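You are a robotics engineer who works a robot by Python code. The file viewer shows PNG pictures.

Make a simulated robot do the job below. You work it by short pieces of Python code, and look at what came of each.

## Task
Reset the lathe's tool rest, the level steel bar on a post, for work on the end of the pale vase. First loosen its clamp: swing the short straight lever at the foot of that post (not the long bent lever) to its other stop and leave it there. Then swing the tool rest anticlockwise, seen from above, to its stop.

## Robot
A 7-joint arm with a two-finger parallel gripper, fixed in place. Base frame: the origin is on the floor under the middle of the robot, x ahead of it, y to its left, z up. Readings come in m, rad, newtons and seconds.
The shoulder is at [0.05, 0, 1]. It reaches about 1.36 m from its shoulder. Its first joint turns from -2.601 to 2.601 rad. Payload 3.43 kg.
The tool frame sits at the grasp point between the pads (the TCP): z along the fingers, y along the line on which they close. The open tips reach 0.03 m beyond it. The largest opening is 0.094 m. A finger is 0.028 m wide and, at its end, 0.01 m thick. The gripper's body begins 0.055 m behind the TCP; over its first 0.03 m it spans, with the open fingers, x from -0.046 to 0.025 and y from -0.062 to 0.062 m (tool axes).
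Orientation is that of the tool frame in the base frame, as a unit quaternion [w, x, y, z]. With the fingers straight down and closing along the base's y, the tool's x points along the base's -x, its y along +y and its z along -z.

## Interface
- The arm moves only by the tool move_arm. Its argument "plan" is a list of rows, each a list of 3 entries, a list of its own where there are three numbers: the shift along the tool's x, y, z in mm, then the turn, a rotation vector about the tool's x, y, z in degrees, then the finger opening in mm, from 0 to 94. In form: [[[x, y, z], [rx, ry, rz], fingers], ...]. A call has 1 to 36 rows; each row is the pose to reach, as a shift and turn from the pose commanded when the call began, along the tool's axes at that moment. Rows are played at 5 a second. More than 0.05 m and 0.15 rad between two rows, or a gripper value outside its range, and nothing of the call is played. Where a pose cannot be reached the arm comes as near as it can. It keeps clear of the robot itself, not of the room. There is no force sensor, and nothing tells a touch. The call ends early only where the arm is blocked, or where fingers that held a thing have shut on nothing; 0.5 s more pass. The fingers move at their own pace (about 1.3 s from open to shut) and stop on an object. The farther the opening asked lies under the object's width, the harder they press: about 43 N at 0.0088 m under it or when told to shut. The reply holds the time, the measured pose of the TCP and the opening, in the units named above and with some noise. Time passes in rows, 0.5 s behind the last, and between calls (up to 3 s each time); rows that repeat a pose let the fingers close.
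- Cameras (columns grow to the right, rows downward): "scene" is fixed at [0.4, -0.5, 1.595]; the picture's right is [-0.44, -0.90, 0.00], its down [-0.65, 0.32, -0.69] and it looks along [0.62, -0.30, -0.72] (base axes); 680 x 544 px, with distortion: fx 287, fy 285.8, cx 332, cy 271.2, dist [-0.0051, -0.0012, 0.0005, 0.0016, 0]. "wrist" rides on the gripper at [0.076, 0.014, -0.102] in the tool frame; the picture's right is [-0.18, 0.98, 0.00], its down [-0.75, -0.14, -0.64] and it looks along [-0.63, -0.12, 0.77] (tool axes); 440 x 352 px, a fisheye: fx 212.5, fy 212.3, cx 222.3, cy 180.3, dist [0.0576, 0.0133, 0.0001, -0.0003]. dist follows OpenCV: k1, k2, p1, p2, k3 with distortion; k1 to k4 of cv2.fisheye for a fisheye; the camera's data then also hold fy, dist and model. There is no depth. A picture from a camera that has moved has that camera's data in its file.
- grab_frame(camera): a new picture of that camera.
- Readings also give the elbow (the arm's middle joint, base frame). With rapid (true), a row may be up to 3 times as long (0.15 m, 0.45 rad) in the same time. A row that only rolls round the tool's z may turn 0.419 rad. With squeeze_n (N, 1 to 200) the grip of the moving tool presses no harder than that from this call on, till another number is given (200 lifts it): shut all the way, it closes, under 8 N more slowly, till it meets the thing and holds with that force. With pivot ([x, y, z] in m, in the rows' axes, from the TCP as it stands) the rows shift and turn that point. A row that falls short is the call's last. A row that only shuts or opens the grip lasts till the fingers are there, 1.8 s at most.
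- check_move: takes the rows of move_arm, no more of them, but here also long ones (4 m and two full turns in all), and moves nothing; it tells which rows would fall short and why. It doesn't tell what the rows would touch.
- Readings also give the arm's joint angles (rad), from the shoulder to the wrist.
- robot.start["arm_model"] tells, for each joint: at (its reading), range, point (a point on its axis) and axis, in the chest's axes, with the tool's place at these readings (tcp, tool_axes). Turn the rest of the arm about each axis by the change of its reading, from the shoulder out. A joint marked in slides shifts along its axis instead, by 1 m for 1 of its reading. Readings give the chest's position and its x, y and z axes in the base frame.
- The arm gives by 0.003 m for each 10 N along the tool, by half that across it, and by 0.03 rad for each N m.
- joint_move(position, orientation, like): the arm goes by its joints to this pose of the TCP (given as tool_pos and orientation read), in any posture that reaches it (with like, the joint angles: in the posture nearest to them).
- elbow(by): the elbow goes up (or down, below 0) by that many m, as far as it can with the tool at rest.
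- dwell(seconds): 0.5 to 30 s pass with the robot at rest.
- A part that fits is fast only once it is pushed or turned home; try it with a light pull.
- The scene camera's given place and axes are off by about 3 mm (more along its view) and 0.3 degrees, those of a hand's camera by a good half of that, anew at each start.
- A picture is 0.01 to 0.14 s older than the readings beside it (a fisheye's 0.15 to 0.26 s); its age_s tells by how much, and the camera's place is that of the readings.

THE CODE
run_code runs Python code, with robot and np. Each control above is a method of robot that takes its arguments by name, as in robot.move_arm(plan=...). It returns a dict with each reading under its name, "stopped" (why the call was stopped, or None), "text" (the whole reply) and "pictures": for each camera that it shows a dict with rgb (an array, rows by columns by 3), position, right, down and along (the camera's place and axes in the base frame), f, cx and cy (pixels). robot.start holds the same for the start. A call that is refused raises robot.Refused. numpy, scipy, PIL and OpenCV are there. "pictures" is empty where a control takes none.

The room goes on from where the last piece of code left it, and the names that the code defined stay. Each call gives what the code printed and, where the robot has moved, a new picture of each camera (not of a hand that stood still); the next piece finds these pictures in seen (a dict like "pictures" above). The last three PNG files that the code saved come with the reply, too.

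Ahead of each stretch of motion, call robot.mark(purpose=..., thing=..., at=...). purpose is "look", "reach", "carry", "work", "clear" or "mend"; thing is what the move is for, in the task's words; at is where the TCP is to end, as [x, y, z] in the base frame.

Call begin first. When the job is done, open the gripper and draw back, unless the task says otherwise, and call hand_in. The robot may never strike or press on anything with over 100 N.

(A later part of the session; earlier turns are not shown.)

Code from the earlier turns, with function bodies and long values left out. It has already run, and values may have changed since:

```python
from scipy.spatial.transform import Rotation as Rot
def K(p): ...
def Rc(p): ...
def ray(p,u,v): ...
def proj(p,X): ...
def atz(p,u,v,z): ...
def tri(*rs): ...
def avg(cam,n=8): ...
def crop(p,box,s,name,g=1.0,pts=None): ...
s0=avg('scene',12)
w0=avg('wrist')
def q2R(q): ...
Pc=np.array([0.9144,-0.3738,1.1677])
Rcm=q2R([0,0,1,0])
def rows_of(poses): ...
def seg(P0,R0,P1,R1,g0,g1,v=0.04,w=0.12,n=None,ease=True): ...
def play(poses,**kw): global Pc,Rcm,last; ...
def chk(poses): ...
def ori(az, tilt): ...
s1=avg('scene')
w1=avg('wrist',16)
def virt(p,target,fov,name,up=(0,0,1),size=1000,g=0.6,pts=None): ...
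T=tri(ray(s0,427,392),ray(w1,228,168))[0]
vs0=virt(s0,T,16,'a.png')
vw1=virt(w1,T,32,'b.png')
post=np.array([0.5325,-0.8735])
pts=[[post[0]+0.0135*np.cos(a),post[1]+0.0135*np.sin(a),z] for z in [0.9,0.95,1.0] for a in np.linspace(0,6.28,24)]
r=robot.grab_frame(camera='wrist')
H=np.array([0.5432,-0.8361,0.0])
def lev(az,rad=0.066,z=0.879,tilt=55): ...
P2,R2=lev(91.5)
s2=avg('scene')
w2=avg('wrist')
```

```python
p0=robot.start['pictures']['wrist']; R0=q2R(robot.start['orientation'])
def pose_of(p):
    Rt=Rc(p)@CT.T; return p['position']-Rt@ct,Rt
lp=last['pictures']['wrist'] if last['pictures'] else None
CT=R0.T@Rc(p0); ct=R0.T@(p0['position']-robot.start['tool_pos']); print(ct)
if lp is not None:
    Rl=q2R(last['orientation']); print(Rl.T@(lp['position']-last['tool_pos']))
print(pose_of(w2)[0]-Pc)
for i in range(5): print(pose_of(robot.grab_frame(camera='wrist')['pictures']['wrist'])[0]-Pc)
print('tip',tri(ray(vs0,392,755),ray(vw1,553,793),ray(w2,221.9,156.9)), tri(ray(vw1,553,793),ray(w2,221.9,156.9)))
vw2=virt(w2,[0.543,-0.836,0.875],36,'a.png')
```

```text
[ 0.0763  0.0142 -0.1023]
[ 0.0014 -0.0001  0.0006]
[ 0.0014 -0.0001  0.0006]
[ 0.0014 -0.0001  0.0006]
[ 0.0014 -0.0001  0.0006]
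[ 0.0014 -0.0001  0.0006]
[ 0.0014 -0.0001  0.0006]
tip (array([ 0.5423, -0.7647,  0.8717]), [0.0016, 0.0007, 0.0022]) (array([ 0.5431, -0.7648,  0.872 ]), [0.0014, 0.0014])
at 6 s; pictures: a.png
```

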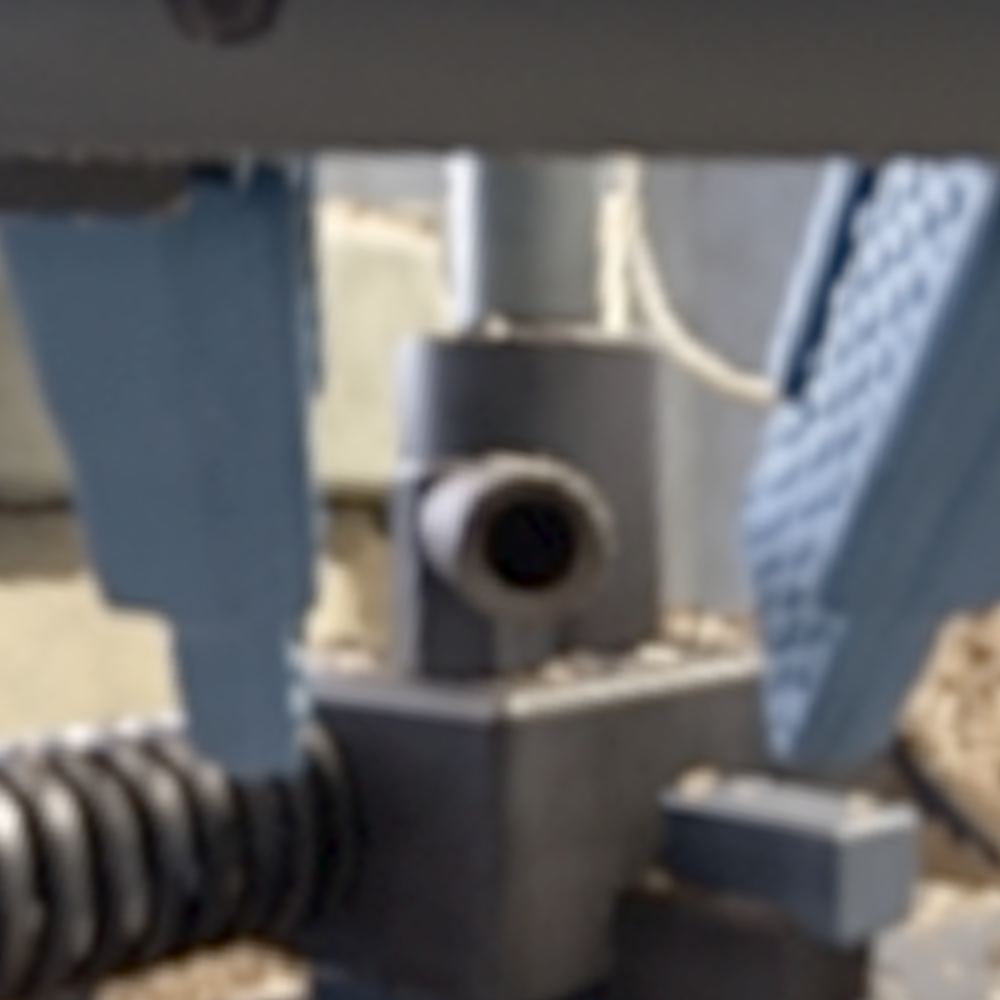

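```python
H=np.array([0.5448,-0.8360,0.0])
robot.mark(purpose='work',thing='short straight clamp lever',at=lev(97)[0].tolist())
ps=[(Pc,Rcm,0)]+[(*lev(a),0) for a in [94,95.5,97]]
play(ps,squeeze_n=25)
def look_lev():
    global s3,w3
    s3=avg('scene'); w3=avg('wrist')
    P=np.array(last['tool_pos'])-H; print('az',np.degrees(np.arctan2(P[1],P[0])),'rad',np.hypot(P[0],P[1]))
    virt(w3,[0.546,-0.836,0.875],50,'a.png',size=800); virt(s3,T,20,'b.png',size=800)
look_lev()
```

```text
clock: 9.2
tool_pos: [0.5378, -0.7702, 0.8783]
orientation: [0.347, 0.59, 0.663, -0.304]
grip_width: 0.0159
joint angles: [0.915, 1.562, 0.105, 0.164, -0.63, -0.78, 0.813]
elbow: [0.4558, -0.5312, 0.9962]
joints allow a turn about the tool's z of: [2.094, -3.665]
chest position: [0.0008, -0.0003, 1.0002]
chest axes: [[1.0, 0.0, -0.0001], [0.0, 1.0, 0.0], [0.0001, 0.0, 1.0]]
stopped None err mm [ 1.0434  0.292  -0.7   ] deg [ 0.1131 -0.3529 -0.142 ]
az 96.07245640720771 rad 0.06617129286934022
at 9 s; pictures: scene, wrist, a.png, b.png
```

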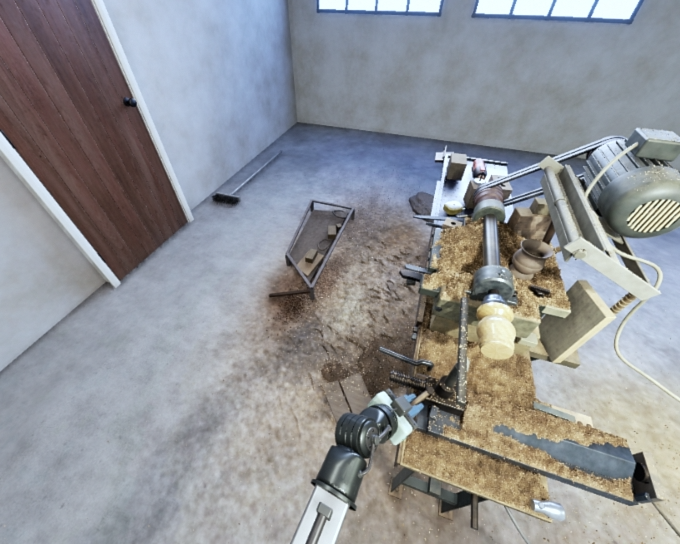

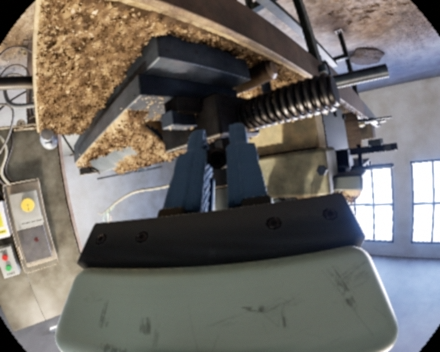

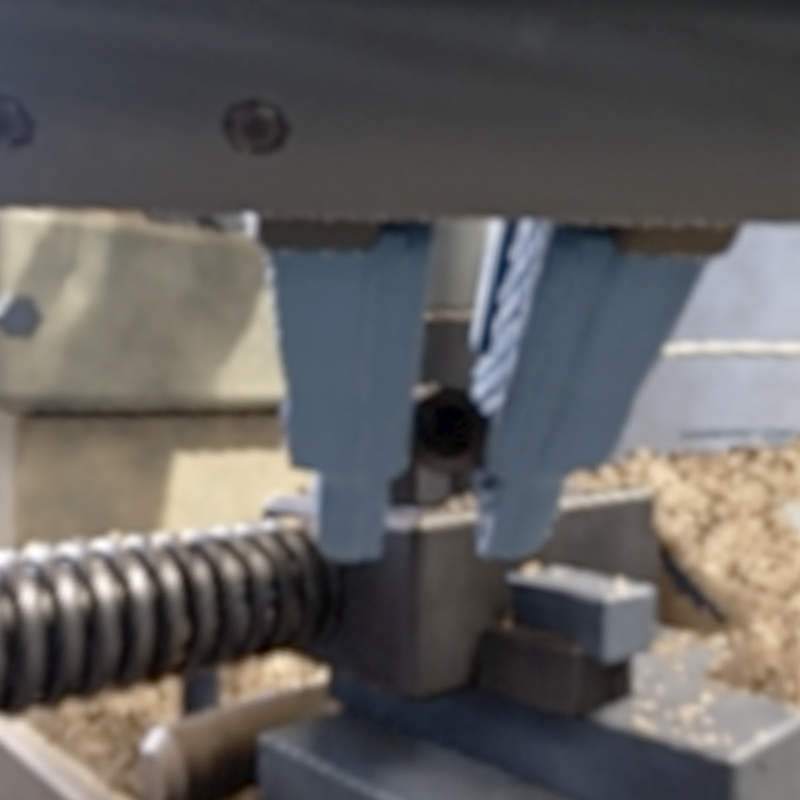

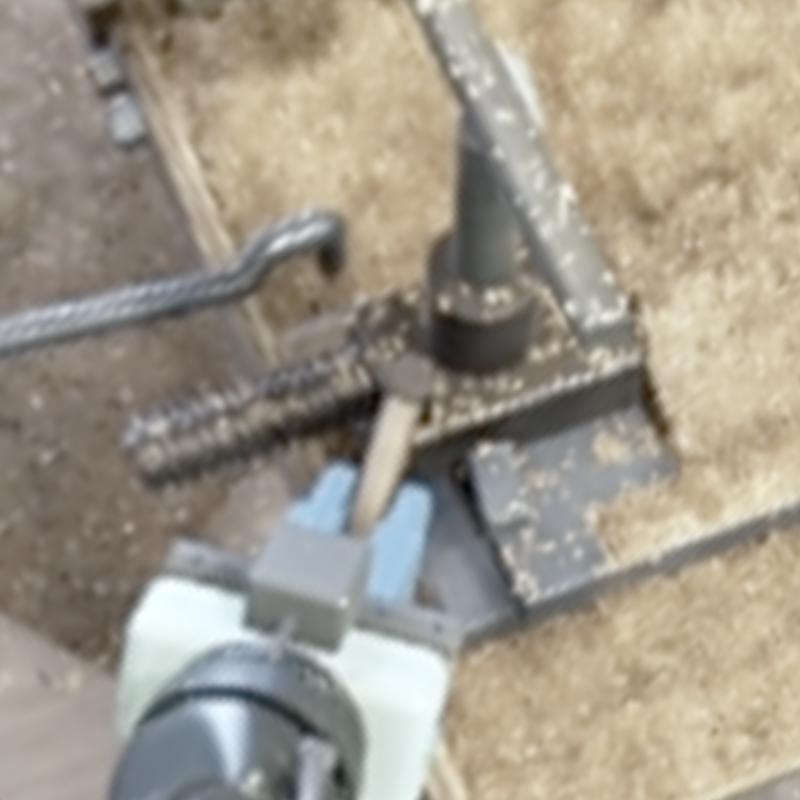

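```python
v3=virt(w3,[0.546,-0.836,0.875],36,'a.png',g=0.45)
def tipaz(v,u,w):
    o,d=ray(v,u,w); ts=np.linspace(0.05,0.17,2000); X=o+ts[:,None]*d; r=np.hypot(X[:,0]-0.546,X[:,1]+0.836)
    x=X[np.argmin(abs(r-0.0715))]; return x,np.degrees(np.arctan2(x[1]+0.836,x[0]-0.546))
print(tipaz(vw2,532,536))
v3b=virt(w3,[0.546,-0.836,0.875],50,'c.png',size=800)
print(tipaz(v3b,450,428))
_=virt(s3,T,16,'b.png')
```

```text
(array([ 0.5446, -0.7645,  0.8723]), np.float64(91.10331619005449))
(array([ 0.5356, -0.7653,  0.8709]), np.float64(98.34897963955648))
at 9 s; pictures: a.png, c.png, b.png
```

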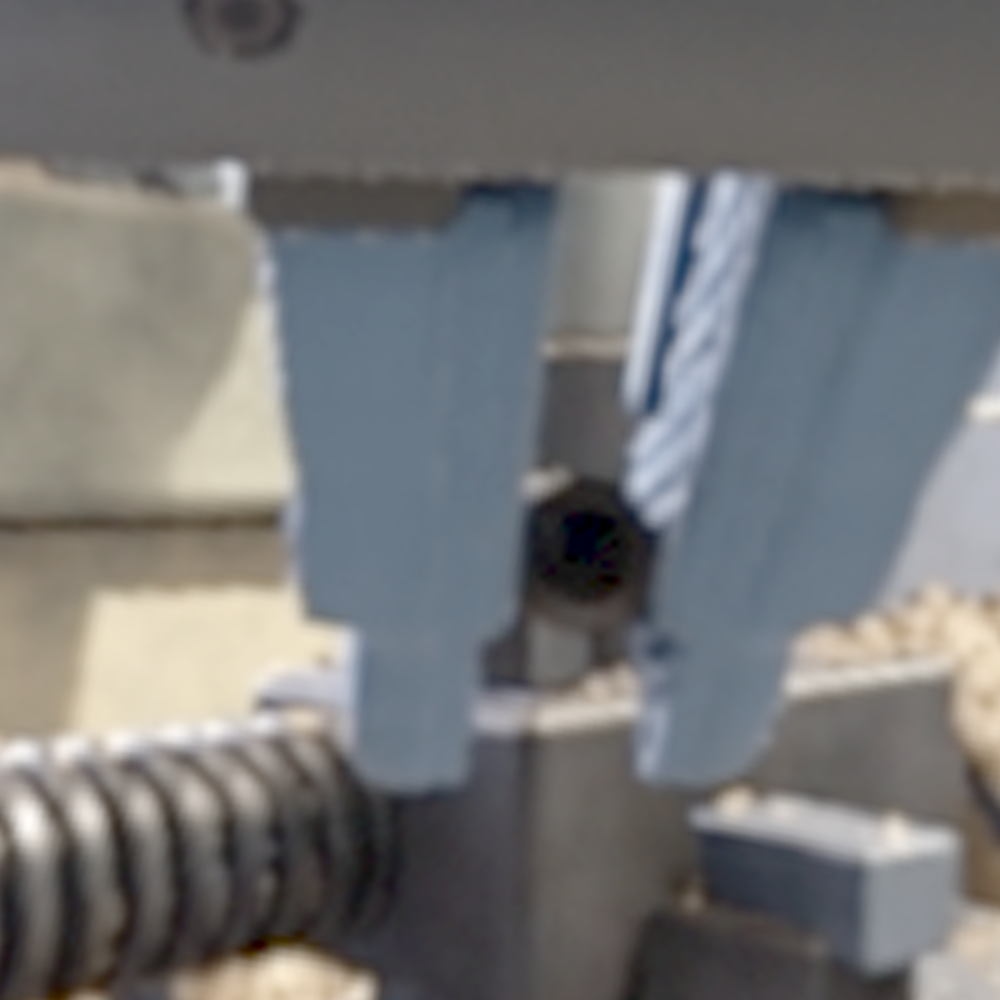

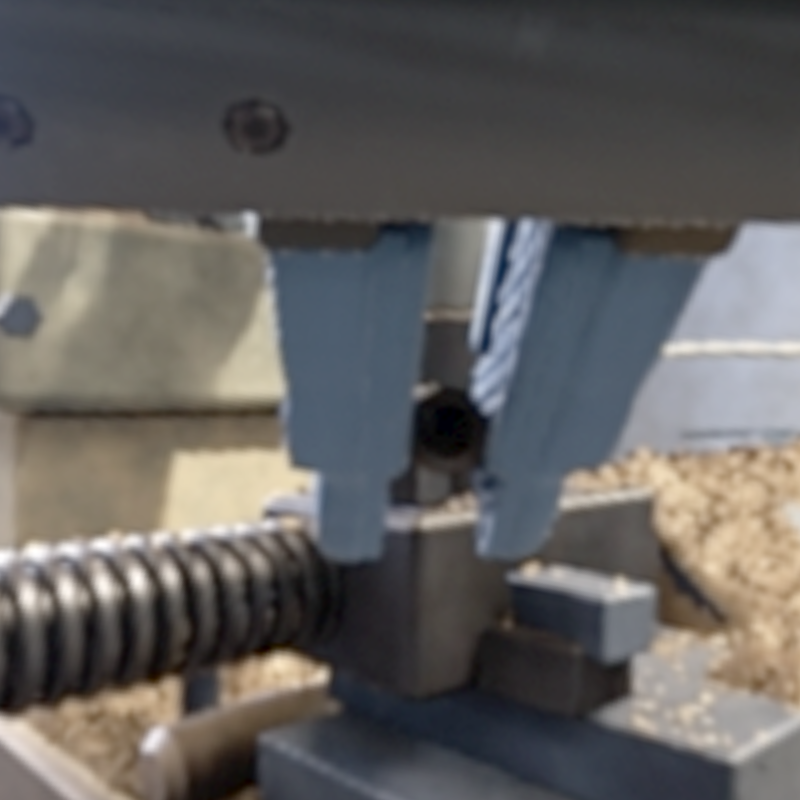

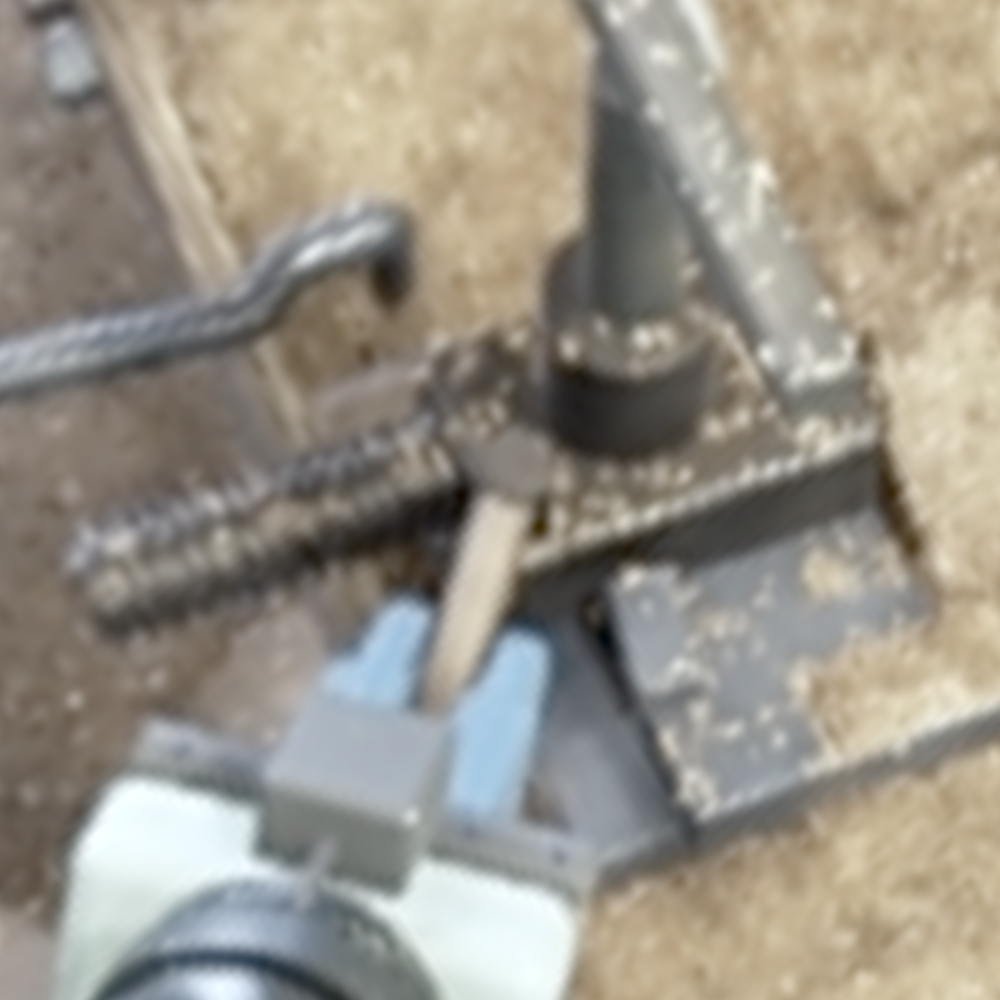

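```python
robot.mark(purpose='work',thing='short straight clamp lever',at=lev(150)[0].tolist())
def quiet(poses,**kw):
    global Pc,Rcm,last
    r=robot.move_arm(plan=rows_of(poses),**kw); last=r
    if r['stopped'] is None: Pc,Rcm=poses[-1][0].copy(),poses[-1][1].copy()
    else: Pc,Rcm=np.array(r['tool_pos']),q2R(r['orientation']); print(r['text'])
    return r
az=97
for nxt in [122,130,138,146,154,162,170]:
    n=max(2,int(round((nxt-az)/4)))
    r=quiet([(*lev(a),0) for a in np.linspace(az,nxt,n+1)[1:]]); az=nxt
    e=(np.array(r['tool_pos'])-lev(az)[0])*1000; a=np.radians(az)
    lag=-(e@[-np.sin(a),np.cos(a),0]); rad=e@[np.cos(a),np.sin(a),0]
    print(az,'lag',round(lag,1),'rad',round(rad,1),'z',round(e[2],1),'grip',r['grip_width'],np.degrees(Rot.from_matrix(q2R(r['orientation'])@lev(az)[1].T).as_rotvec()),r['stopped'])
    if r['stopped'] or lag>2.6 or abs(r['grip_width']-0.0159)>0.002: break
look_lev()
```

```text
122 lag 1.4 rad 1.0 z -2.0 grip 0.0155 [ 0.1003 -0.0045 -0.2427] None
130 lag -0.8 rad 1.1 z -3.5 grip 0.0128 [-0.0263  0.2383 -0.5201] None
az 130.6476129692015 rad 0.06708576600144021
at 12 s; pictures: scene, wrist, a.png, b.png
```

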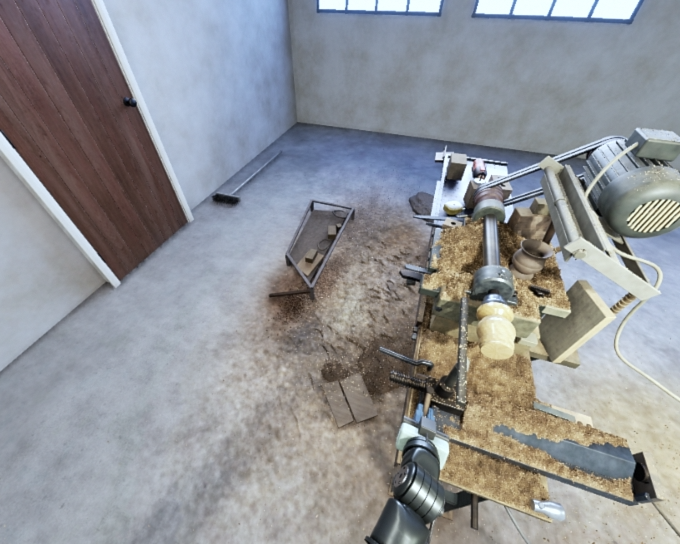

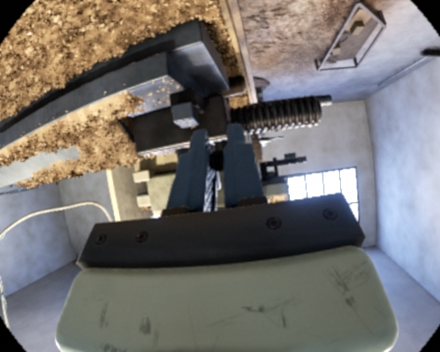

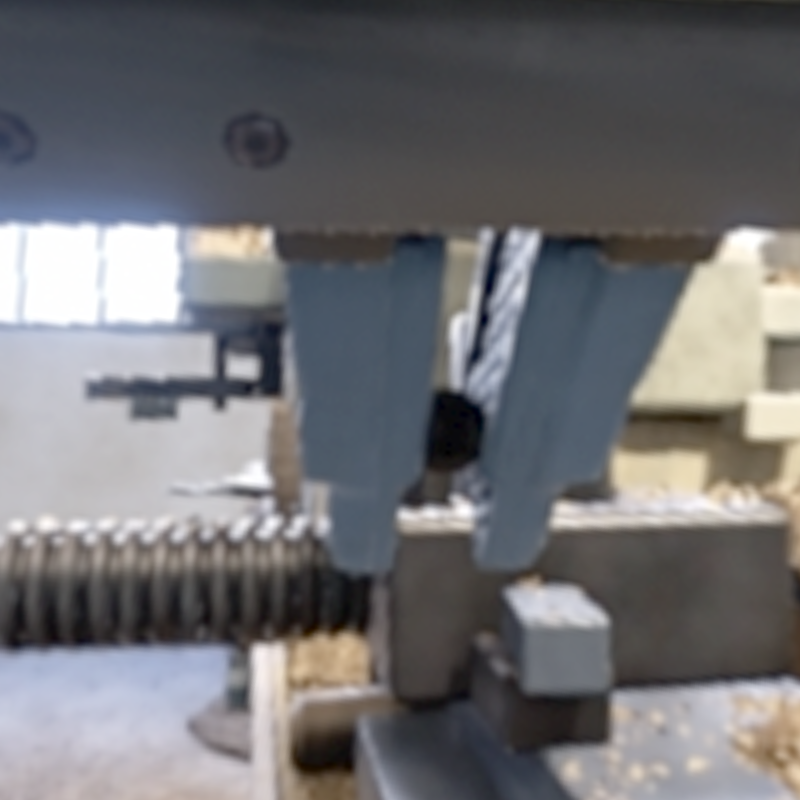

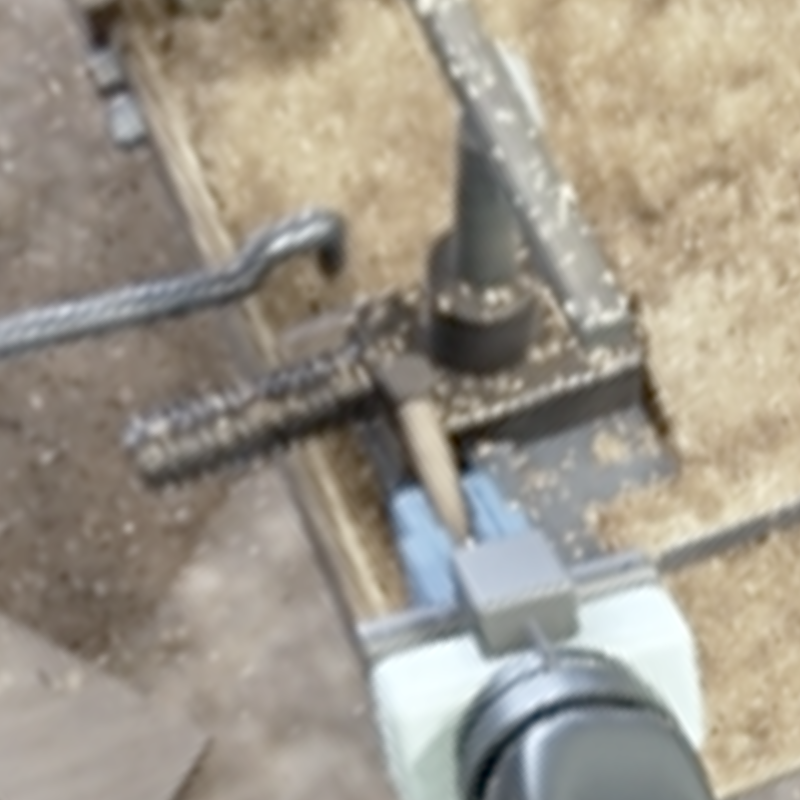

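```python
L=lambda a: lev(a,rad=0.067,z=0.8765)
def swing(targets):
    global az
    for nxt in targets:
        n=max(2,int(round((nxt-az)/4)))
        r=quiet([(*L(a),0) for a in np.linspace(az,nxt,n+1)[1:]]); az=nxt
        e=(np.array(r['tool_pos'])-L(az)[0])*1000; a=np.radians(az)
        lag=-(e@[-np.sin(a),np.cos(a),0]); rad=e@[np.cos(a),np.sin(a),0]
        print(az,'lag',round(lag,1),'rad',round(rad,1),'z',round(e[2],1),'grip',r['grip_width'],np.degrees(Rot.from_matrix(q2R(r['orientation'])@L(az)[1].T).as_rotvec()),r['stopped'])
        if r['stopped'] or lag>2.6 or r['grip_width']>0.0165 or abs(e[2])>4 or abs(rad)>4: break
swing([138,146,154,162,170])
look_lev()
```

```text
138 lag -0.3 rad -0.4 z 0.7 grip 0.0127 [-0.1312  0.0491 -0.6624] None
146 lag -1.6 rad 0.8 z 0.7 grip 0.0127 [-0.3427 -0.227  -0.7809] None
154 lag 1.1 rad 0.4 z 0.3 grip 0.0132 [ 0.032  -0.4573 -1.3226] None
162 lag 8.9 rad -0.7 z 0.9 grip 0.0186 [ 0.1811 -0.4964 -0.9445] None
az 154.39298293159803 rad 0.06686777998408494
at 15 s; pictures: scene, wrist, a.png, b.png
```

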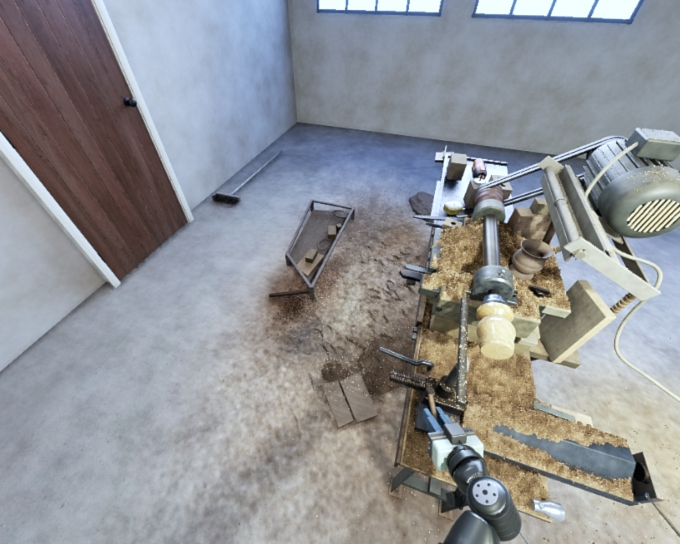

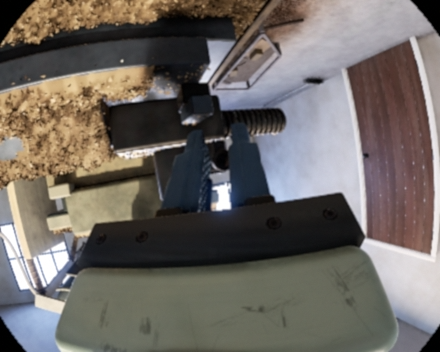

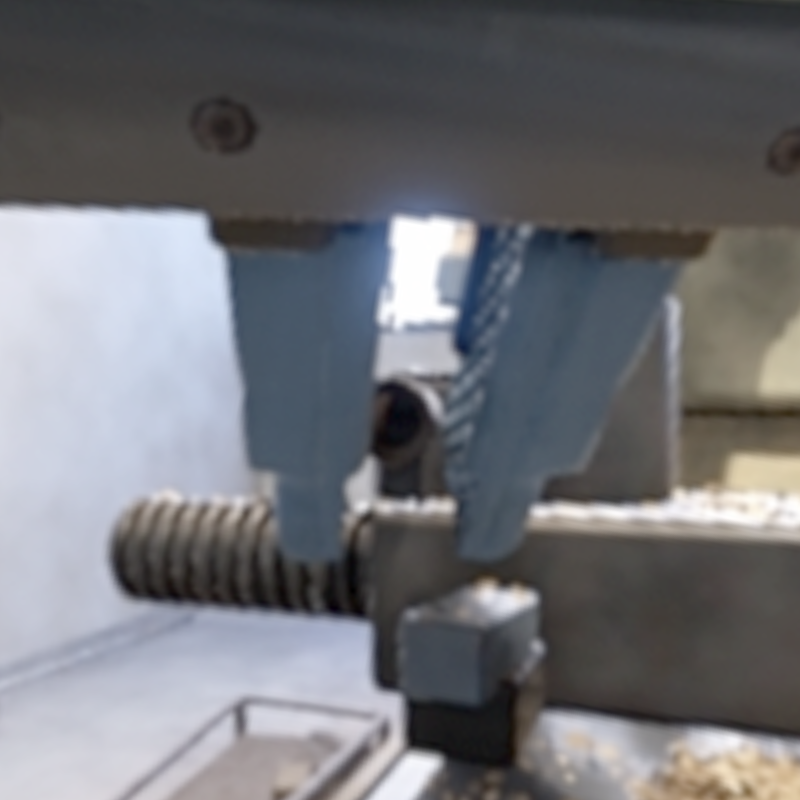

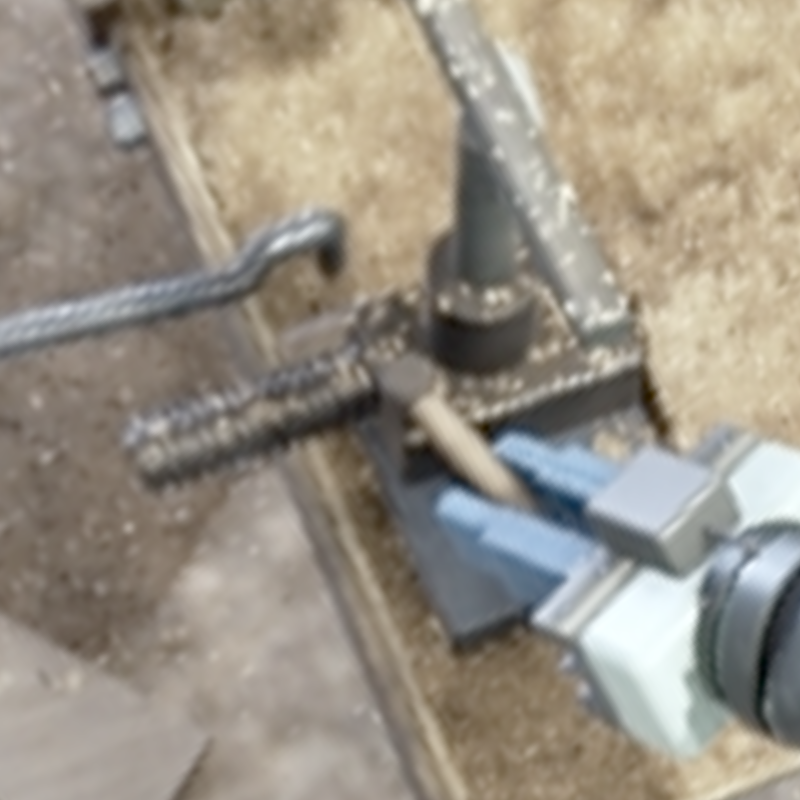

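```python
from scipy.interpolate import CubicSpline, PchipInterpolator
Pa,Ra=lev(153,rad=0.125,z=0.897)
robot.mark(purpose='clear',thing='short straight clamp lever',at=Pa.tolist())
Pb=np.array([0.440,-0.790,1.05])
ps=[(*L(156),46),(*L(154),46),(*L(153.5),46),(*L(153),46),(*L(153),46)]
ps+=[(*lev(153,rad=r_,z=z_),46) for r_,z_ in [(0.073,0.879),(0.087,0.884),(0.106,0.890),(0.125,0.897)]]
play(ps)
robot.mark(purpose='reach',thing='tool rest',at=Pb.tolist())
ctrl=[Pa,np.array([0.412,-0.768,0.93]),np.array([0.412,-0.764,1.03]),Pb]
ps=[]
n=10
for i in range(1,n+1):
    t=i/n; s=0.5*t+0.5*t*t*(3-2*t)
    P=(1-s)**3*ctrl[0]+3*s*(1-s)**2*ctrl[1]+3*s*s*(1-s)*ctrl[2]+s**3*ctrl[3]
    ps.append((P,ori(153+(136-153)*s,55+(20-55)*s),46))
play(ps)
s4=avg('scene'); w4=avg('wrist')
vw4=virt(w4,[0.52,-0.87,0.95],70,'a.png'); vs4=virt(s4,T,24,'b.png')
```

```text
clock: 17.3
tool_pos: [0.4326, -0.7773, 0.8969]
orientation: [0.448, 0.207, 0.863, -0.107]
grip_width: 0.0457
joint angles: [1.246, 1.587, 0.094, 0.148, 0.777, -0.958, -1.028]
elbow: [0.2565, -0.61, 1.0097]
joints allow a turn about the tool's z of: [4.014, -1.92]
chest position: [0.0007, -0.0003, 1.0002]
chest axes: [[1.0, 0.0, 0.0], [0.0, 1.0, 0.0], [0.0, 0.0, 1.0]]
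stopped None err mm [-0.8242  1.9512 -0.1   ] deg [0.1045 0.1055 0.0472]
clock: 19.9
tool_pos: [0.44, -0.79, 1.0489]
orientation: [0.159, 0.37, 0.913, -0.067]
grip_width: 0.0457
joint angles: [1.14, 1.854, 0.148, 0.202, 0.12, -1.527, -0.354]
elbow: [0.351, -0.6573, 1.2092]
joints allow a turn about the tool's z of: [3.316, -2.618]
chest position: [0.0007, -0.0003, 1.0002]
chest axes: [[1.0, 0.0, 0.0], [0.0, 1.0, 0.0], [0.0, 0.0, 1.0]]
stopped None err mm [ 0.   0.  -1.1] deg [-0.1001  0.2822 -0.1685]
at 20 s; pictures: scene, wrist, a.png, b.png
```

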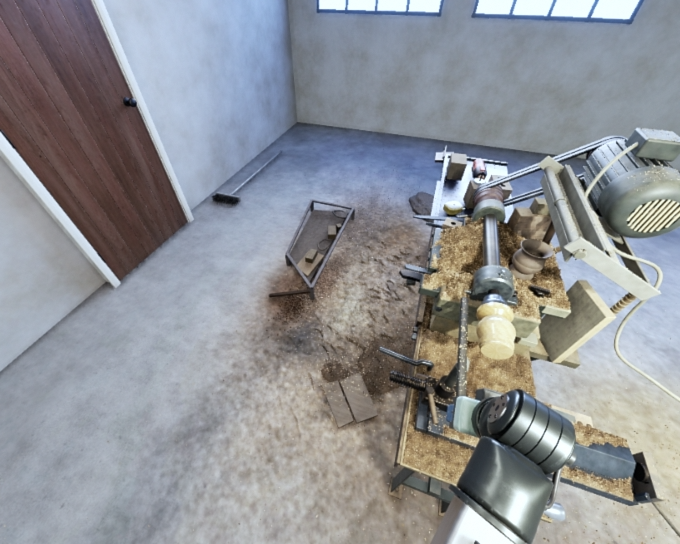

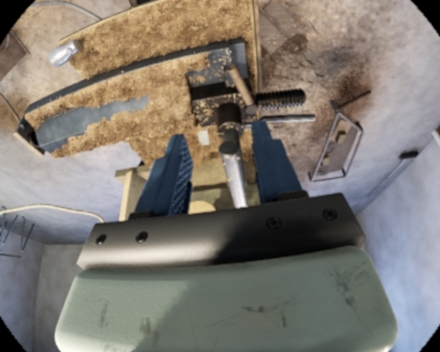

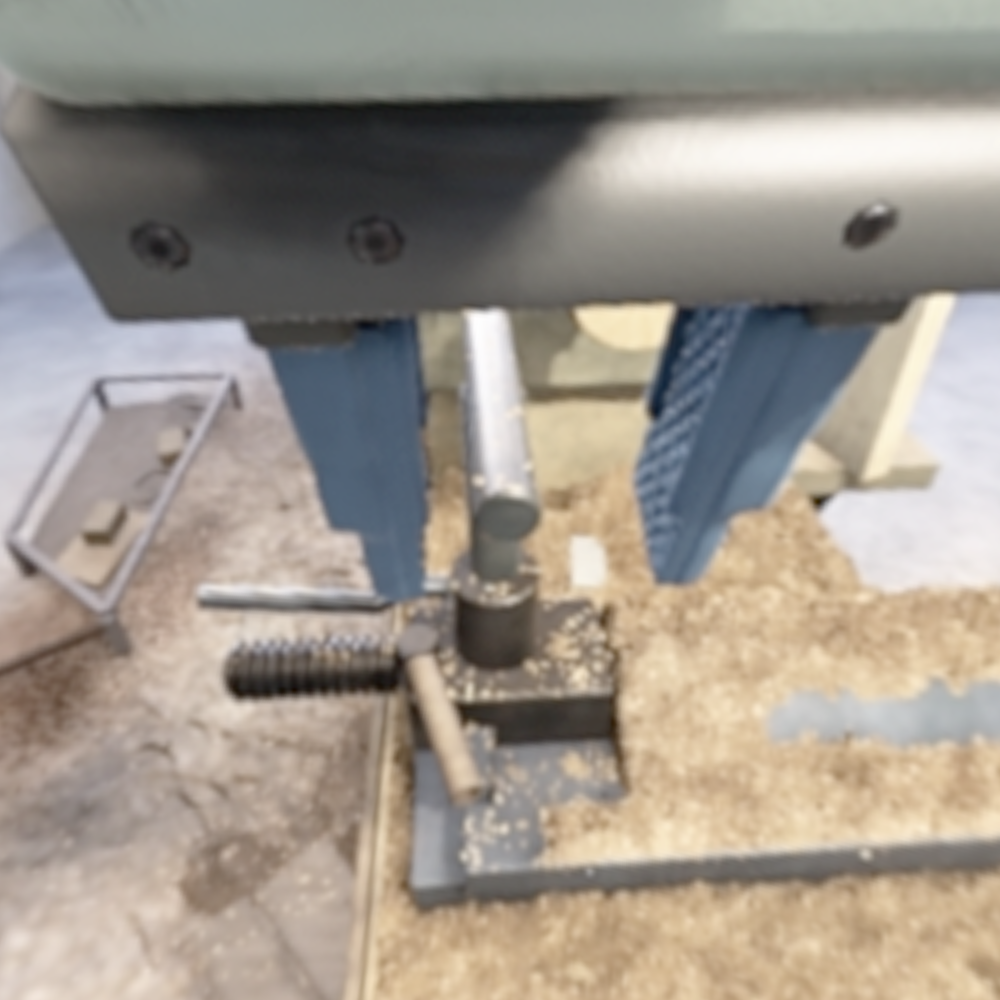

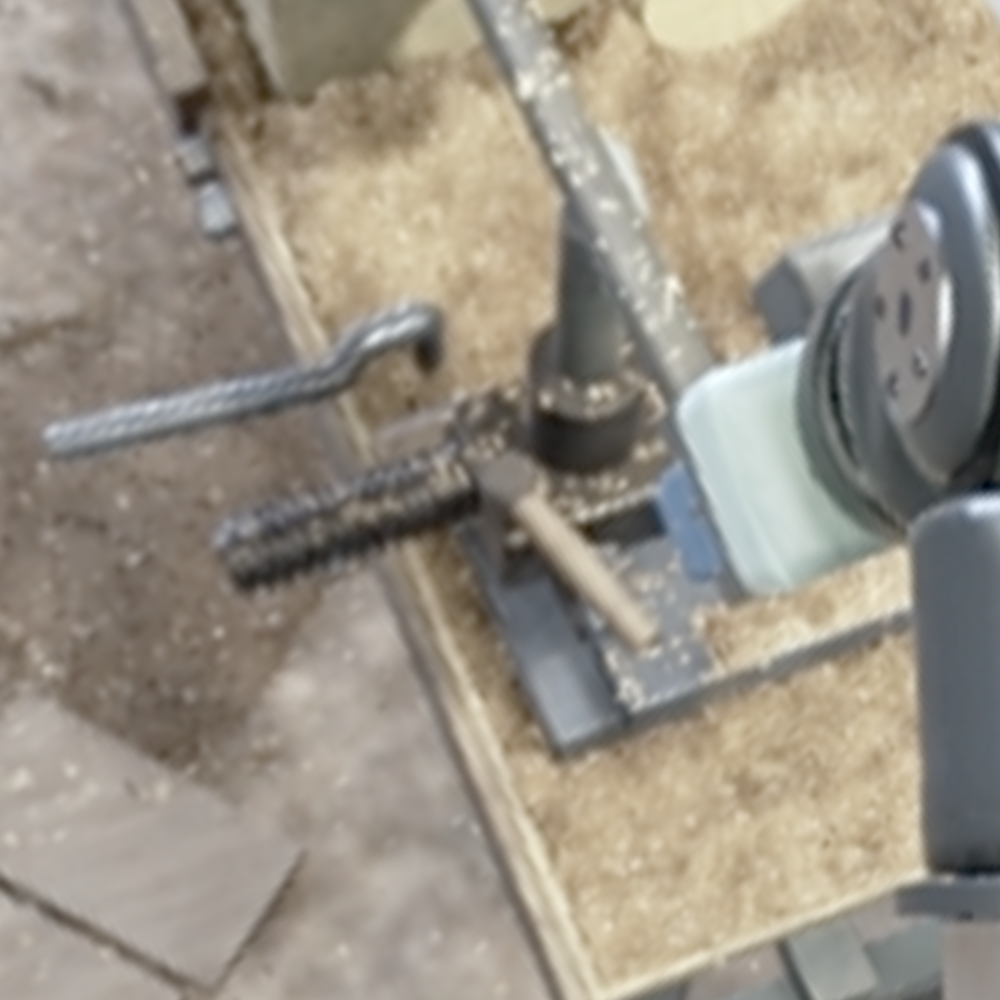

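```python
print('bar end',tri(ray(vs0,828,405),ray(vw4,507,518)))
print('lever tip',tri(ray(vs4,647,640),ray(vw4,471,797)),'hub',tri(ray(vs4,507,476),ray(vw4,418,637),ray(vw1,492,455)))
for v_,a,b in [(vs4,(647,640),(507,476)),(vs0,(392,755),(510,460)),(vw4,(471,797),(418,637))]:
    d=atz(v_,*a,0.872)-atz(v_,*b,0.881); print(np.degrees(np.arctan2(d[1],d[0])),np.hypot(d[0],d[1]))
def flat(r): 
    o,d=r; o=o.copy(); d=d.copy(); o[2]=0; d[2]=0; return o,d/np.linalg.norm(d)
print('post',tri(flat(ray(vw4,496,610)),flat(ray(vw2,528,380)),flat(ray(vw1,522,300)),flat(ray(vs0,630,370))))
print('post wrist only',tri(flat(ray(vw4,496,610)),flat(ray(vw2,528,380)),flat(ray(vw1,522,300))))
print('collar top',tri(ray(vw4,496,577),ray(vw1,522,255),ray(vw2,528,345)))
zb=tri(ray(vs0,828,405),ray(vw4,507,518))[0][2]
a=atz(vw4,507,518,zb); b=atz(vw4,486,315,zb); print(a,b,np.degrees(np.arctan2(*(a-b)[[1,0]])))
a=atz(s0,461,403,zb); b=atz(s0,463.8,298.5,zb); print(a,b,np.degrees(np.arctan2(*(a-b)[[1,0]])))
print('vase end',atz(s0,497,350,zb),atz(s0,480.5,350,zb),'bottom',tri(ray(s0,495,358.5),ray(vw4,640,350)))
```

```text
bar end (array([ 0.4691, -0.8149,  1.0016]), [0.0002, 0.0002])
lever tip (array([ 0.4788, -0.8062,  0.8651]), [0.0007, 0.0007]) hub (array([ 0.5429, -0.8389,  0.8794]), [0.0021, 0.0017, 0.0005])
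152.86353109040985 0.07353872141165353
92.63477625414112 0.07285456989511882
151.3956672561758 0.07401762454793917
post (array([ 0.5337, -0.883 ,  0.    ]), [0.0003, 0.0022, 0.0017, 0.0008])
post wrist only (array([ 0.5339, -0.8827,  0.    ]), [0.0001, 0.002, 0.0019])
collar top (array([ 0.5331, -0.8793,  0.8971]), [0.003, 0.0006, 0.0035])
[ 0.4691 -0.8151  1.0016] [ 0.5621 -0.909   1.0016] 134.71568485822138
[ 0.4706 -0.818   1.0016] [ 0.6692 -1.0125  1.0016] 135.5867836666275
vase end [ 0.5237 -0.9737  1.0016] [ 0.54   -0.9401  1.0016] bottom (array([ 0.5171, -0.9659,  0.9809]), [0.0039, 0.0039])
at 20 s; pictures: none, as the robot has not moved
```

```python
Q=np.array([0.5342,-0.8806,0.0])
def bar(az,rad=0.074,z=1.009,tilt=14):
    a=np.radians(az); return Q+np.array([rad*np.cos(a),rad*np.sin(a),z]),ori(az,tilt)
chk([(*bar(a),46) for a in [135,160,190,225,240]])
Pg,Rg=bar(135)
robot.mark(purpose='reach',thing='tool rest',at=Pg.tolist())
play(seg(Pc,Rcm,Pg,Rg,46,46,v=0.02))
w5=avg('wrist')
vw5=virt(w5,Pg,50,'a.png',pts=[bar(135,rad=r_,z=1.0016)[0] for r_ in [0.093,0.074,0.05]])
```

```text
every row is in reach
clock: 21.5
tool_pos: [0.4822, -0.8293, 1.0094]
orientation: [0.111, 0.381, 0.917, -0.046]
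grip_width: 0.0457
joint angles: [1.107, 1.796, 0.18, 0.232, 0.075, -1.566, -0.311]
elbow: [0.4063, -0.708, 1.1814]
joints allow a turn about the tool's z of: [3.316, -2.618]
chest position: [0.0007, -0.0003, 1.0002]
chest axes: [[1.0, 0.0, 0.0], [0.0, 1.0, 0.0], [0.0, 0.0, 1.0]]
stopped None err mm [ 0.3259 -1.0259  0.4   ] deg [ 0.1514  0.1334 -0.1228]
at 21 s; pictures: scene, wrist, a.png
```

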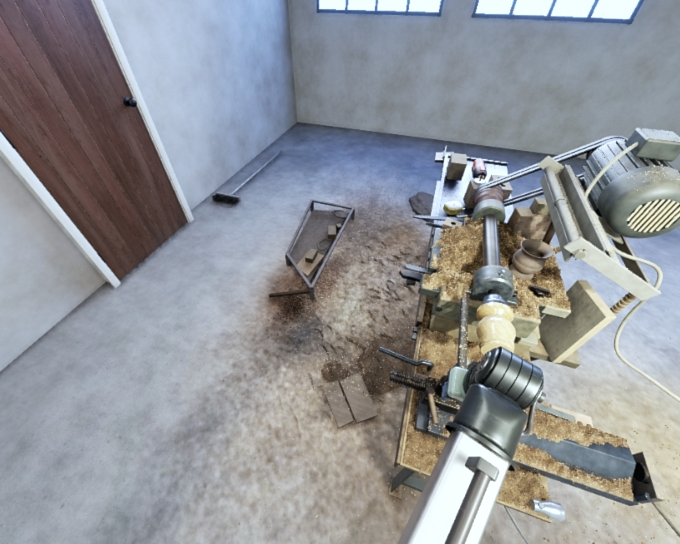

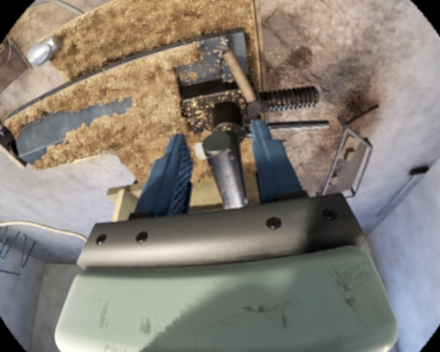

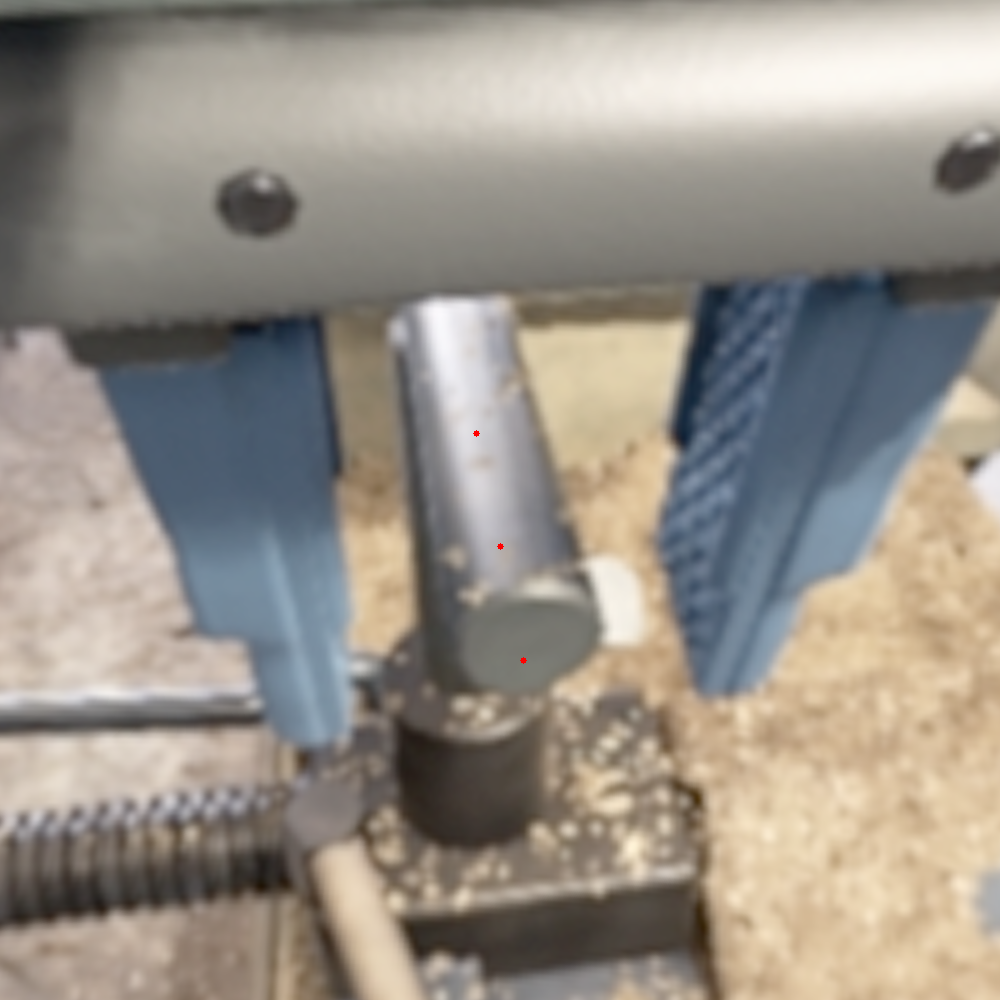

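```python
robot.mark(purpose='work',thing='tool rest',at=bar(225)[0].tolist())
az=135; g0=None
def swingb(targets,first=False):
    global az,g0
    for nxt in targets:
        n=max(2,int(round((nxt-az)/4)))
        ps=[(*bar(a),0) for a in np.linspace(az,nxt,n+1)[1:]]
        if first: ps=[(Pc,Rcm,0)]+ps
        r=quiet(ps,squeeze_n=20); az=nxt; first=False
        if g0 is None: g0=r['grip_width']
        e=(np.array(r['tool_pos'])-bar(az)[0])*1000; a=np.radians(az)
        lag=-(e@[-np.sin(a),np.cos(a),0]); rad=e@[np.cos(a),np.sin(a),0]
        print(az,'lag',round(lag,1),'rad',round(rad,1),'z',round(e[2],1),'grip',r['grip_width'],np.degrees(Rot.from_matrix(q2R(r['orientation'])@bar(az)[1].T).as_rotvec()),r['stopped'])
        if r['stopped'] or lag>3 or r['grip_width']>g0+0.002 or abs(e[2])>4.5 or abs(rad)>4.5: break
swingb([140,168,176,183.5,191,198.5,206,213.5,221,228.5],first=True)
s6=avg('scene'); w6=avg('wrist')
vs6=virt(s6,[0.58,-0.88,1.0],45,'a.png'); vw6=virt(w6,Pc,60,'b.png')
```

```text
140 lag 1.3 rad -0.9 z 0.9 grip 0.0187 [ 0.123   0.0079 -0.2906] None
168 lag -0.2 rad 0.1 z 1.7 grip 0.0187 [-0.0357 -0.0891 -0.0321] None
176 lag 0.8 rad -0.1 z 0.9 grip 0.0187 [-0.0488  0.093  -0.2789] None
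183.5 lag 1.5 rad 0.3 z -0.7 grip 0.0187 [-0.1489 -0.027  -0.4003] None
191 lag 6.0 rad -1.5 z -0.1 grip 0.021 [ 0.6638 -0.0008 -1.3254] None
at 28 s; pictures: scene, wrist, a.png, b.png
```

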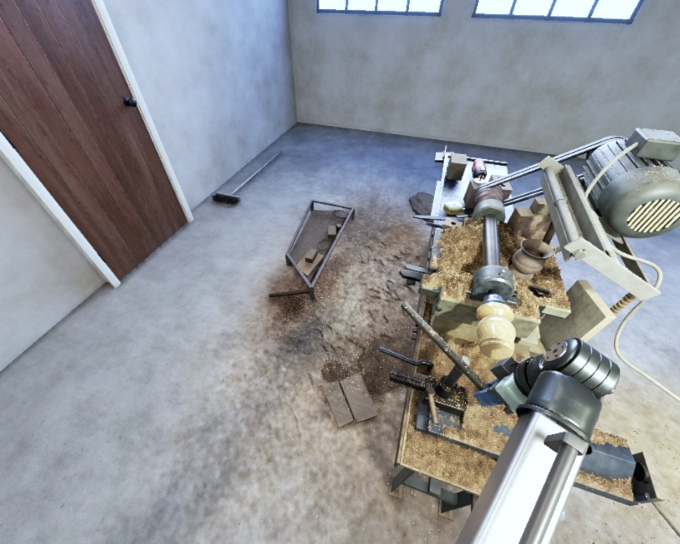

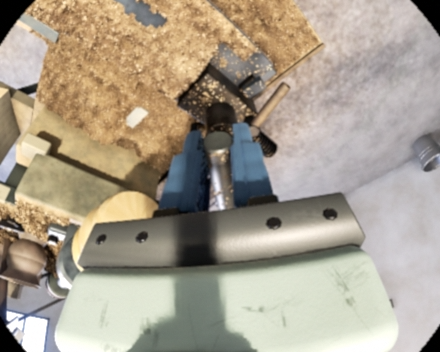

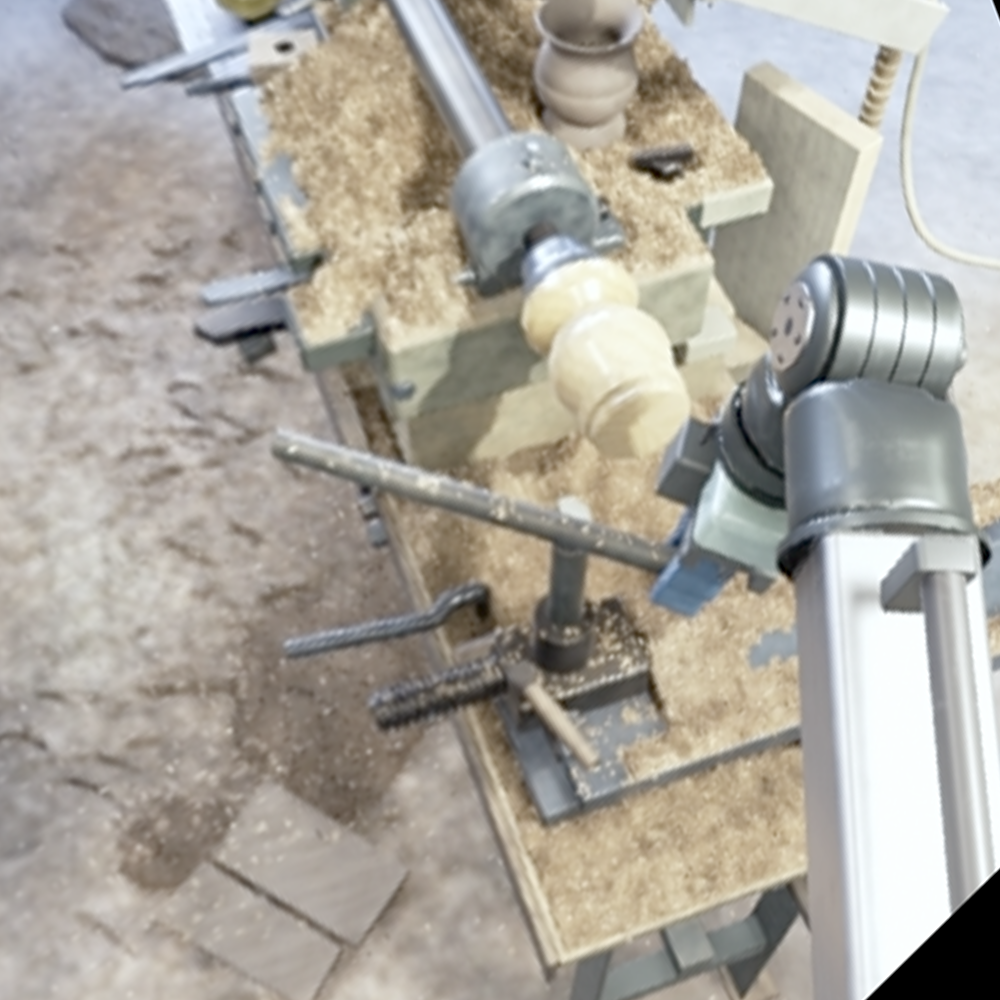

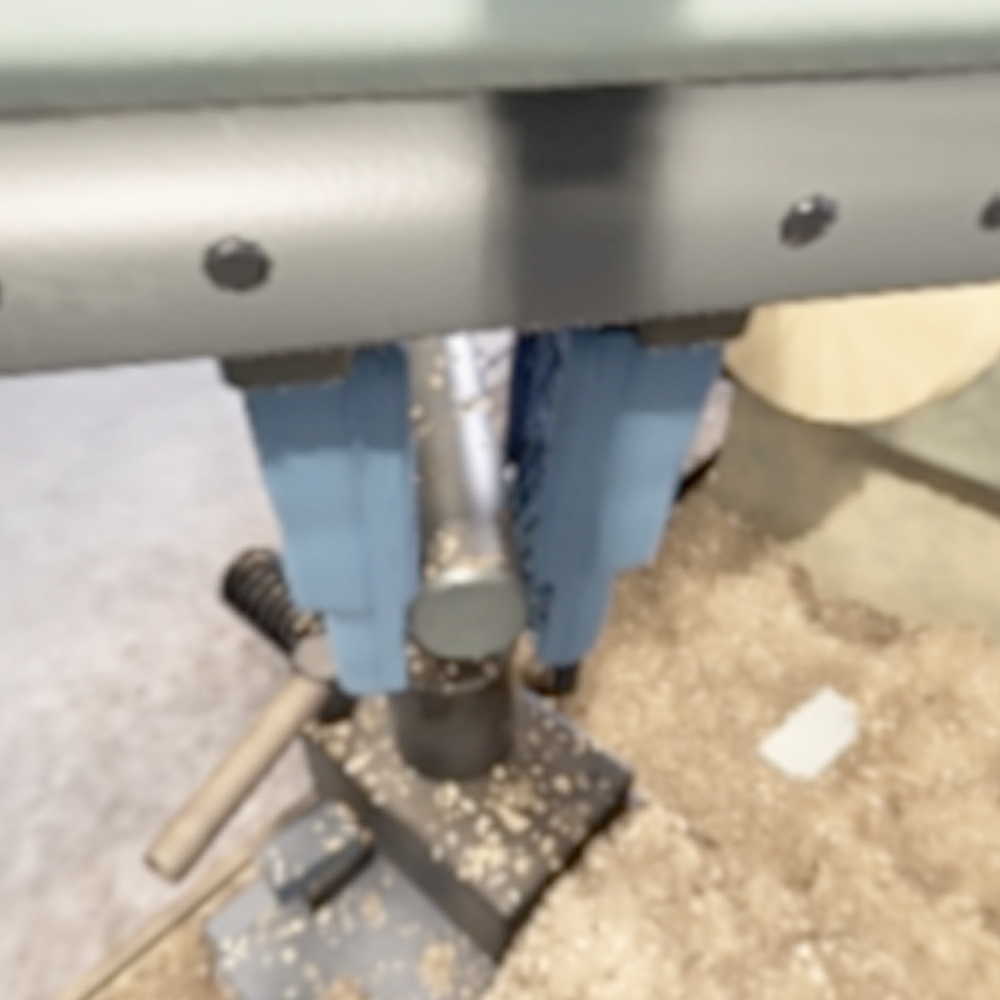

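```python
d=atz(vs6,282,446,1.002)-atz(vs6,655,557,1.002); print('bar az',np.degrees(np.arctan2(d[1],d[0]))+180)
Pe=np.array([0.425,-0.76,1.16])
robot.mark(purpose='clear',thing='tool rest',at=Pe.tolist())
ps=[(*bar(a),56) for a in [189,187.5,187,186.5,186]]
P0_,R0_=bar(186)
ctrl=[P0_,P0_+np.array([-0.022,0,0.10]),np.array([0.43,-0.84,1.15]),Pe]
n=10
for i in range(1,n+1):
    t=i/n; s=t*t*(3-2*t)
    ps.append(((1-s)**3*ctrl[0]+3*s*(1-s)**2*ctrl[1]+3*s*s*(1-s)*ctrl[2]+s**3*ctrl[3],R0_,56 if i<4 else 94))
print('wrist in scene picture at',proj(s6,[Pe-0.2*R0_[:,2],Pe]))
play(ps)
s7=avg('scene'); w7=avg('wrist')
vs7=virt(s7,[0.58,-0.88,1.0],45,'a.png'); vw7=virt(w7,[0.52,-0.86,0.93],70,'b.png')
```

```text
bar az 185.44134516176155
wrist in scene picture at [[628.9716 387.1121]
 [488.85   411.9914]]
clock: 31.6
tool_pos: [0.4261, -0.7585, 1.1614]
orientation: [0.122, -0.051, 0.991, 0.007]
grip_width: 0.094
joint angles: [1.166, 1.974, 0.178, 0.225, 0.244, -1.89, -1.183]
elbow: [0.344, -0.6824, 1.3155]
joints allow a turn about the tool's z of: [4.189, -1.745]
chest position: [0.0007, -0.0003, 1.0002]
chest axes: [[1.0, 0.0, 0.0], [0.0, 1.0, 0.0], [0.0, 0.0, 1.0]]
stopped None err mm [1.1 1.5 1.4] deg [ 0.0857 -0.032  -0.0979]
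at 32 s; pictures: scene, wrist, a.png, b.png
```

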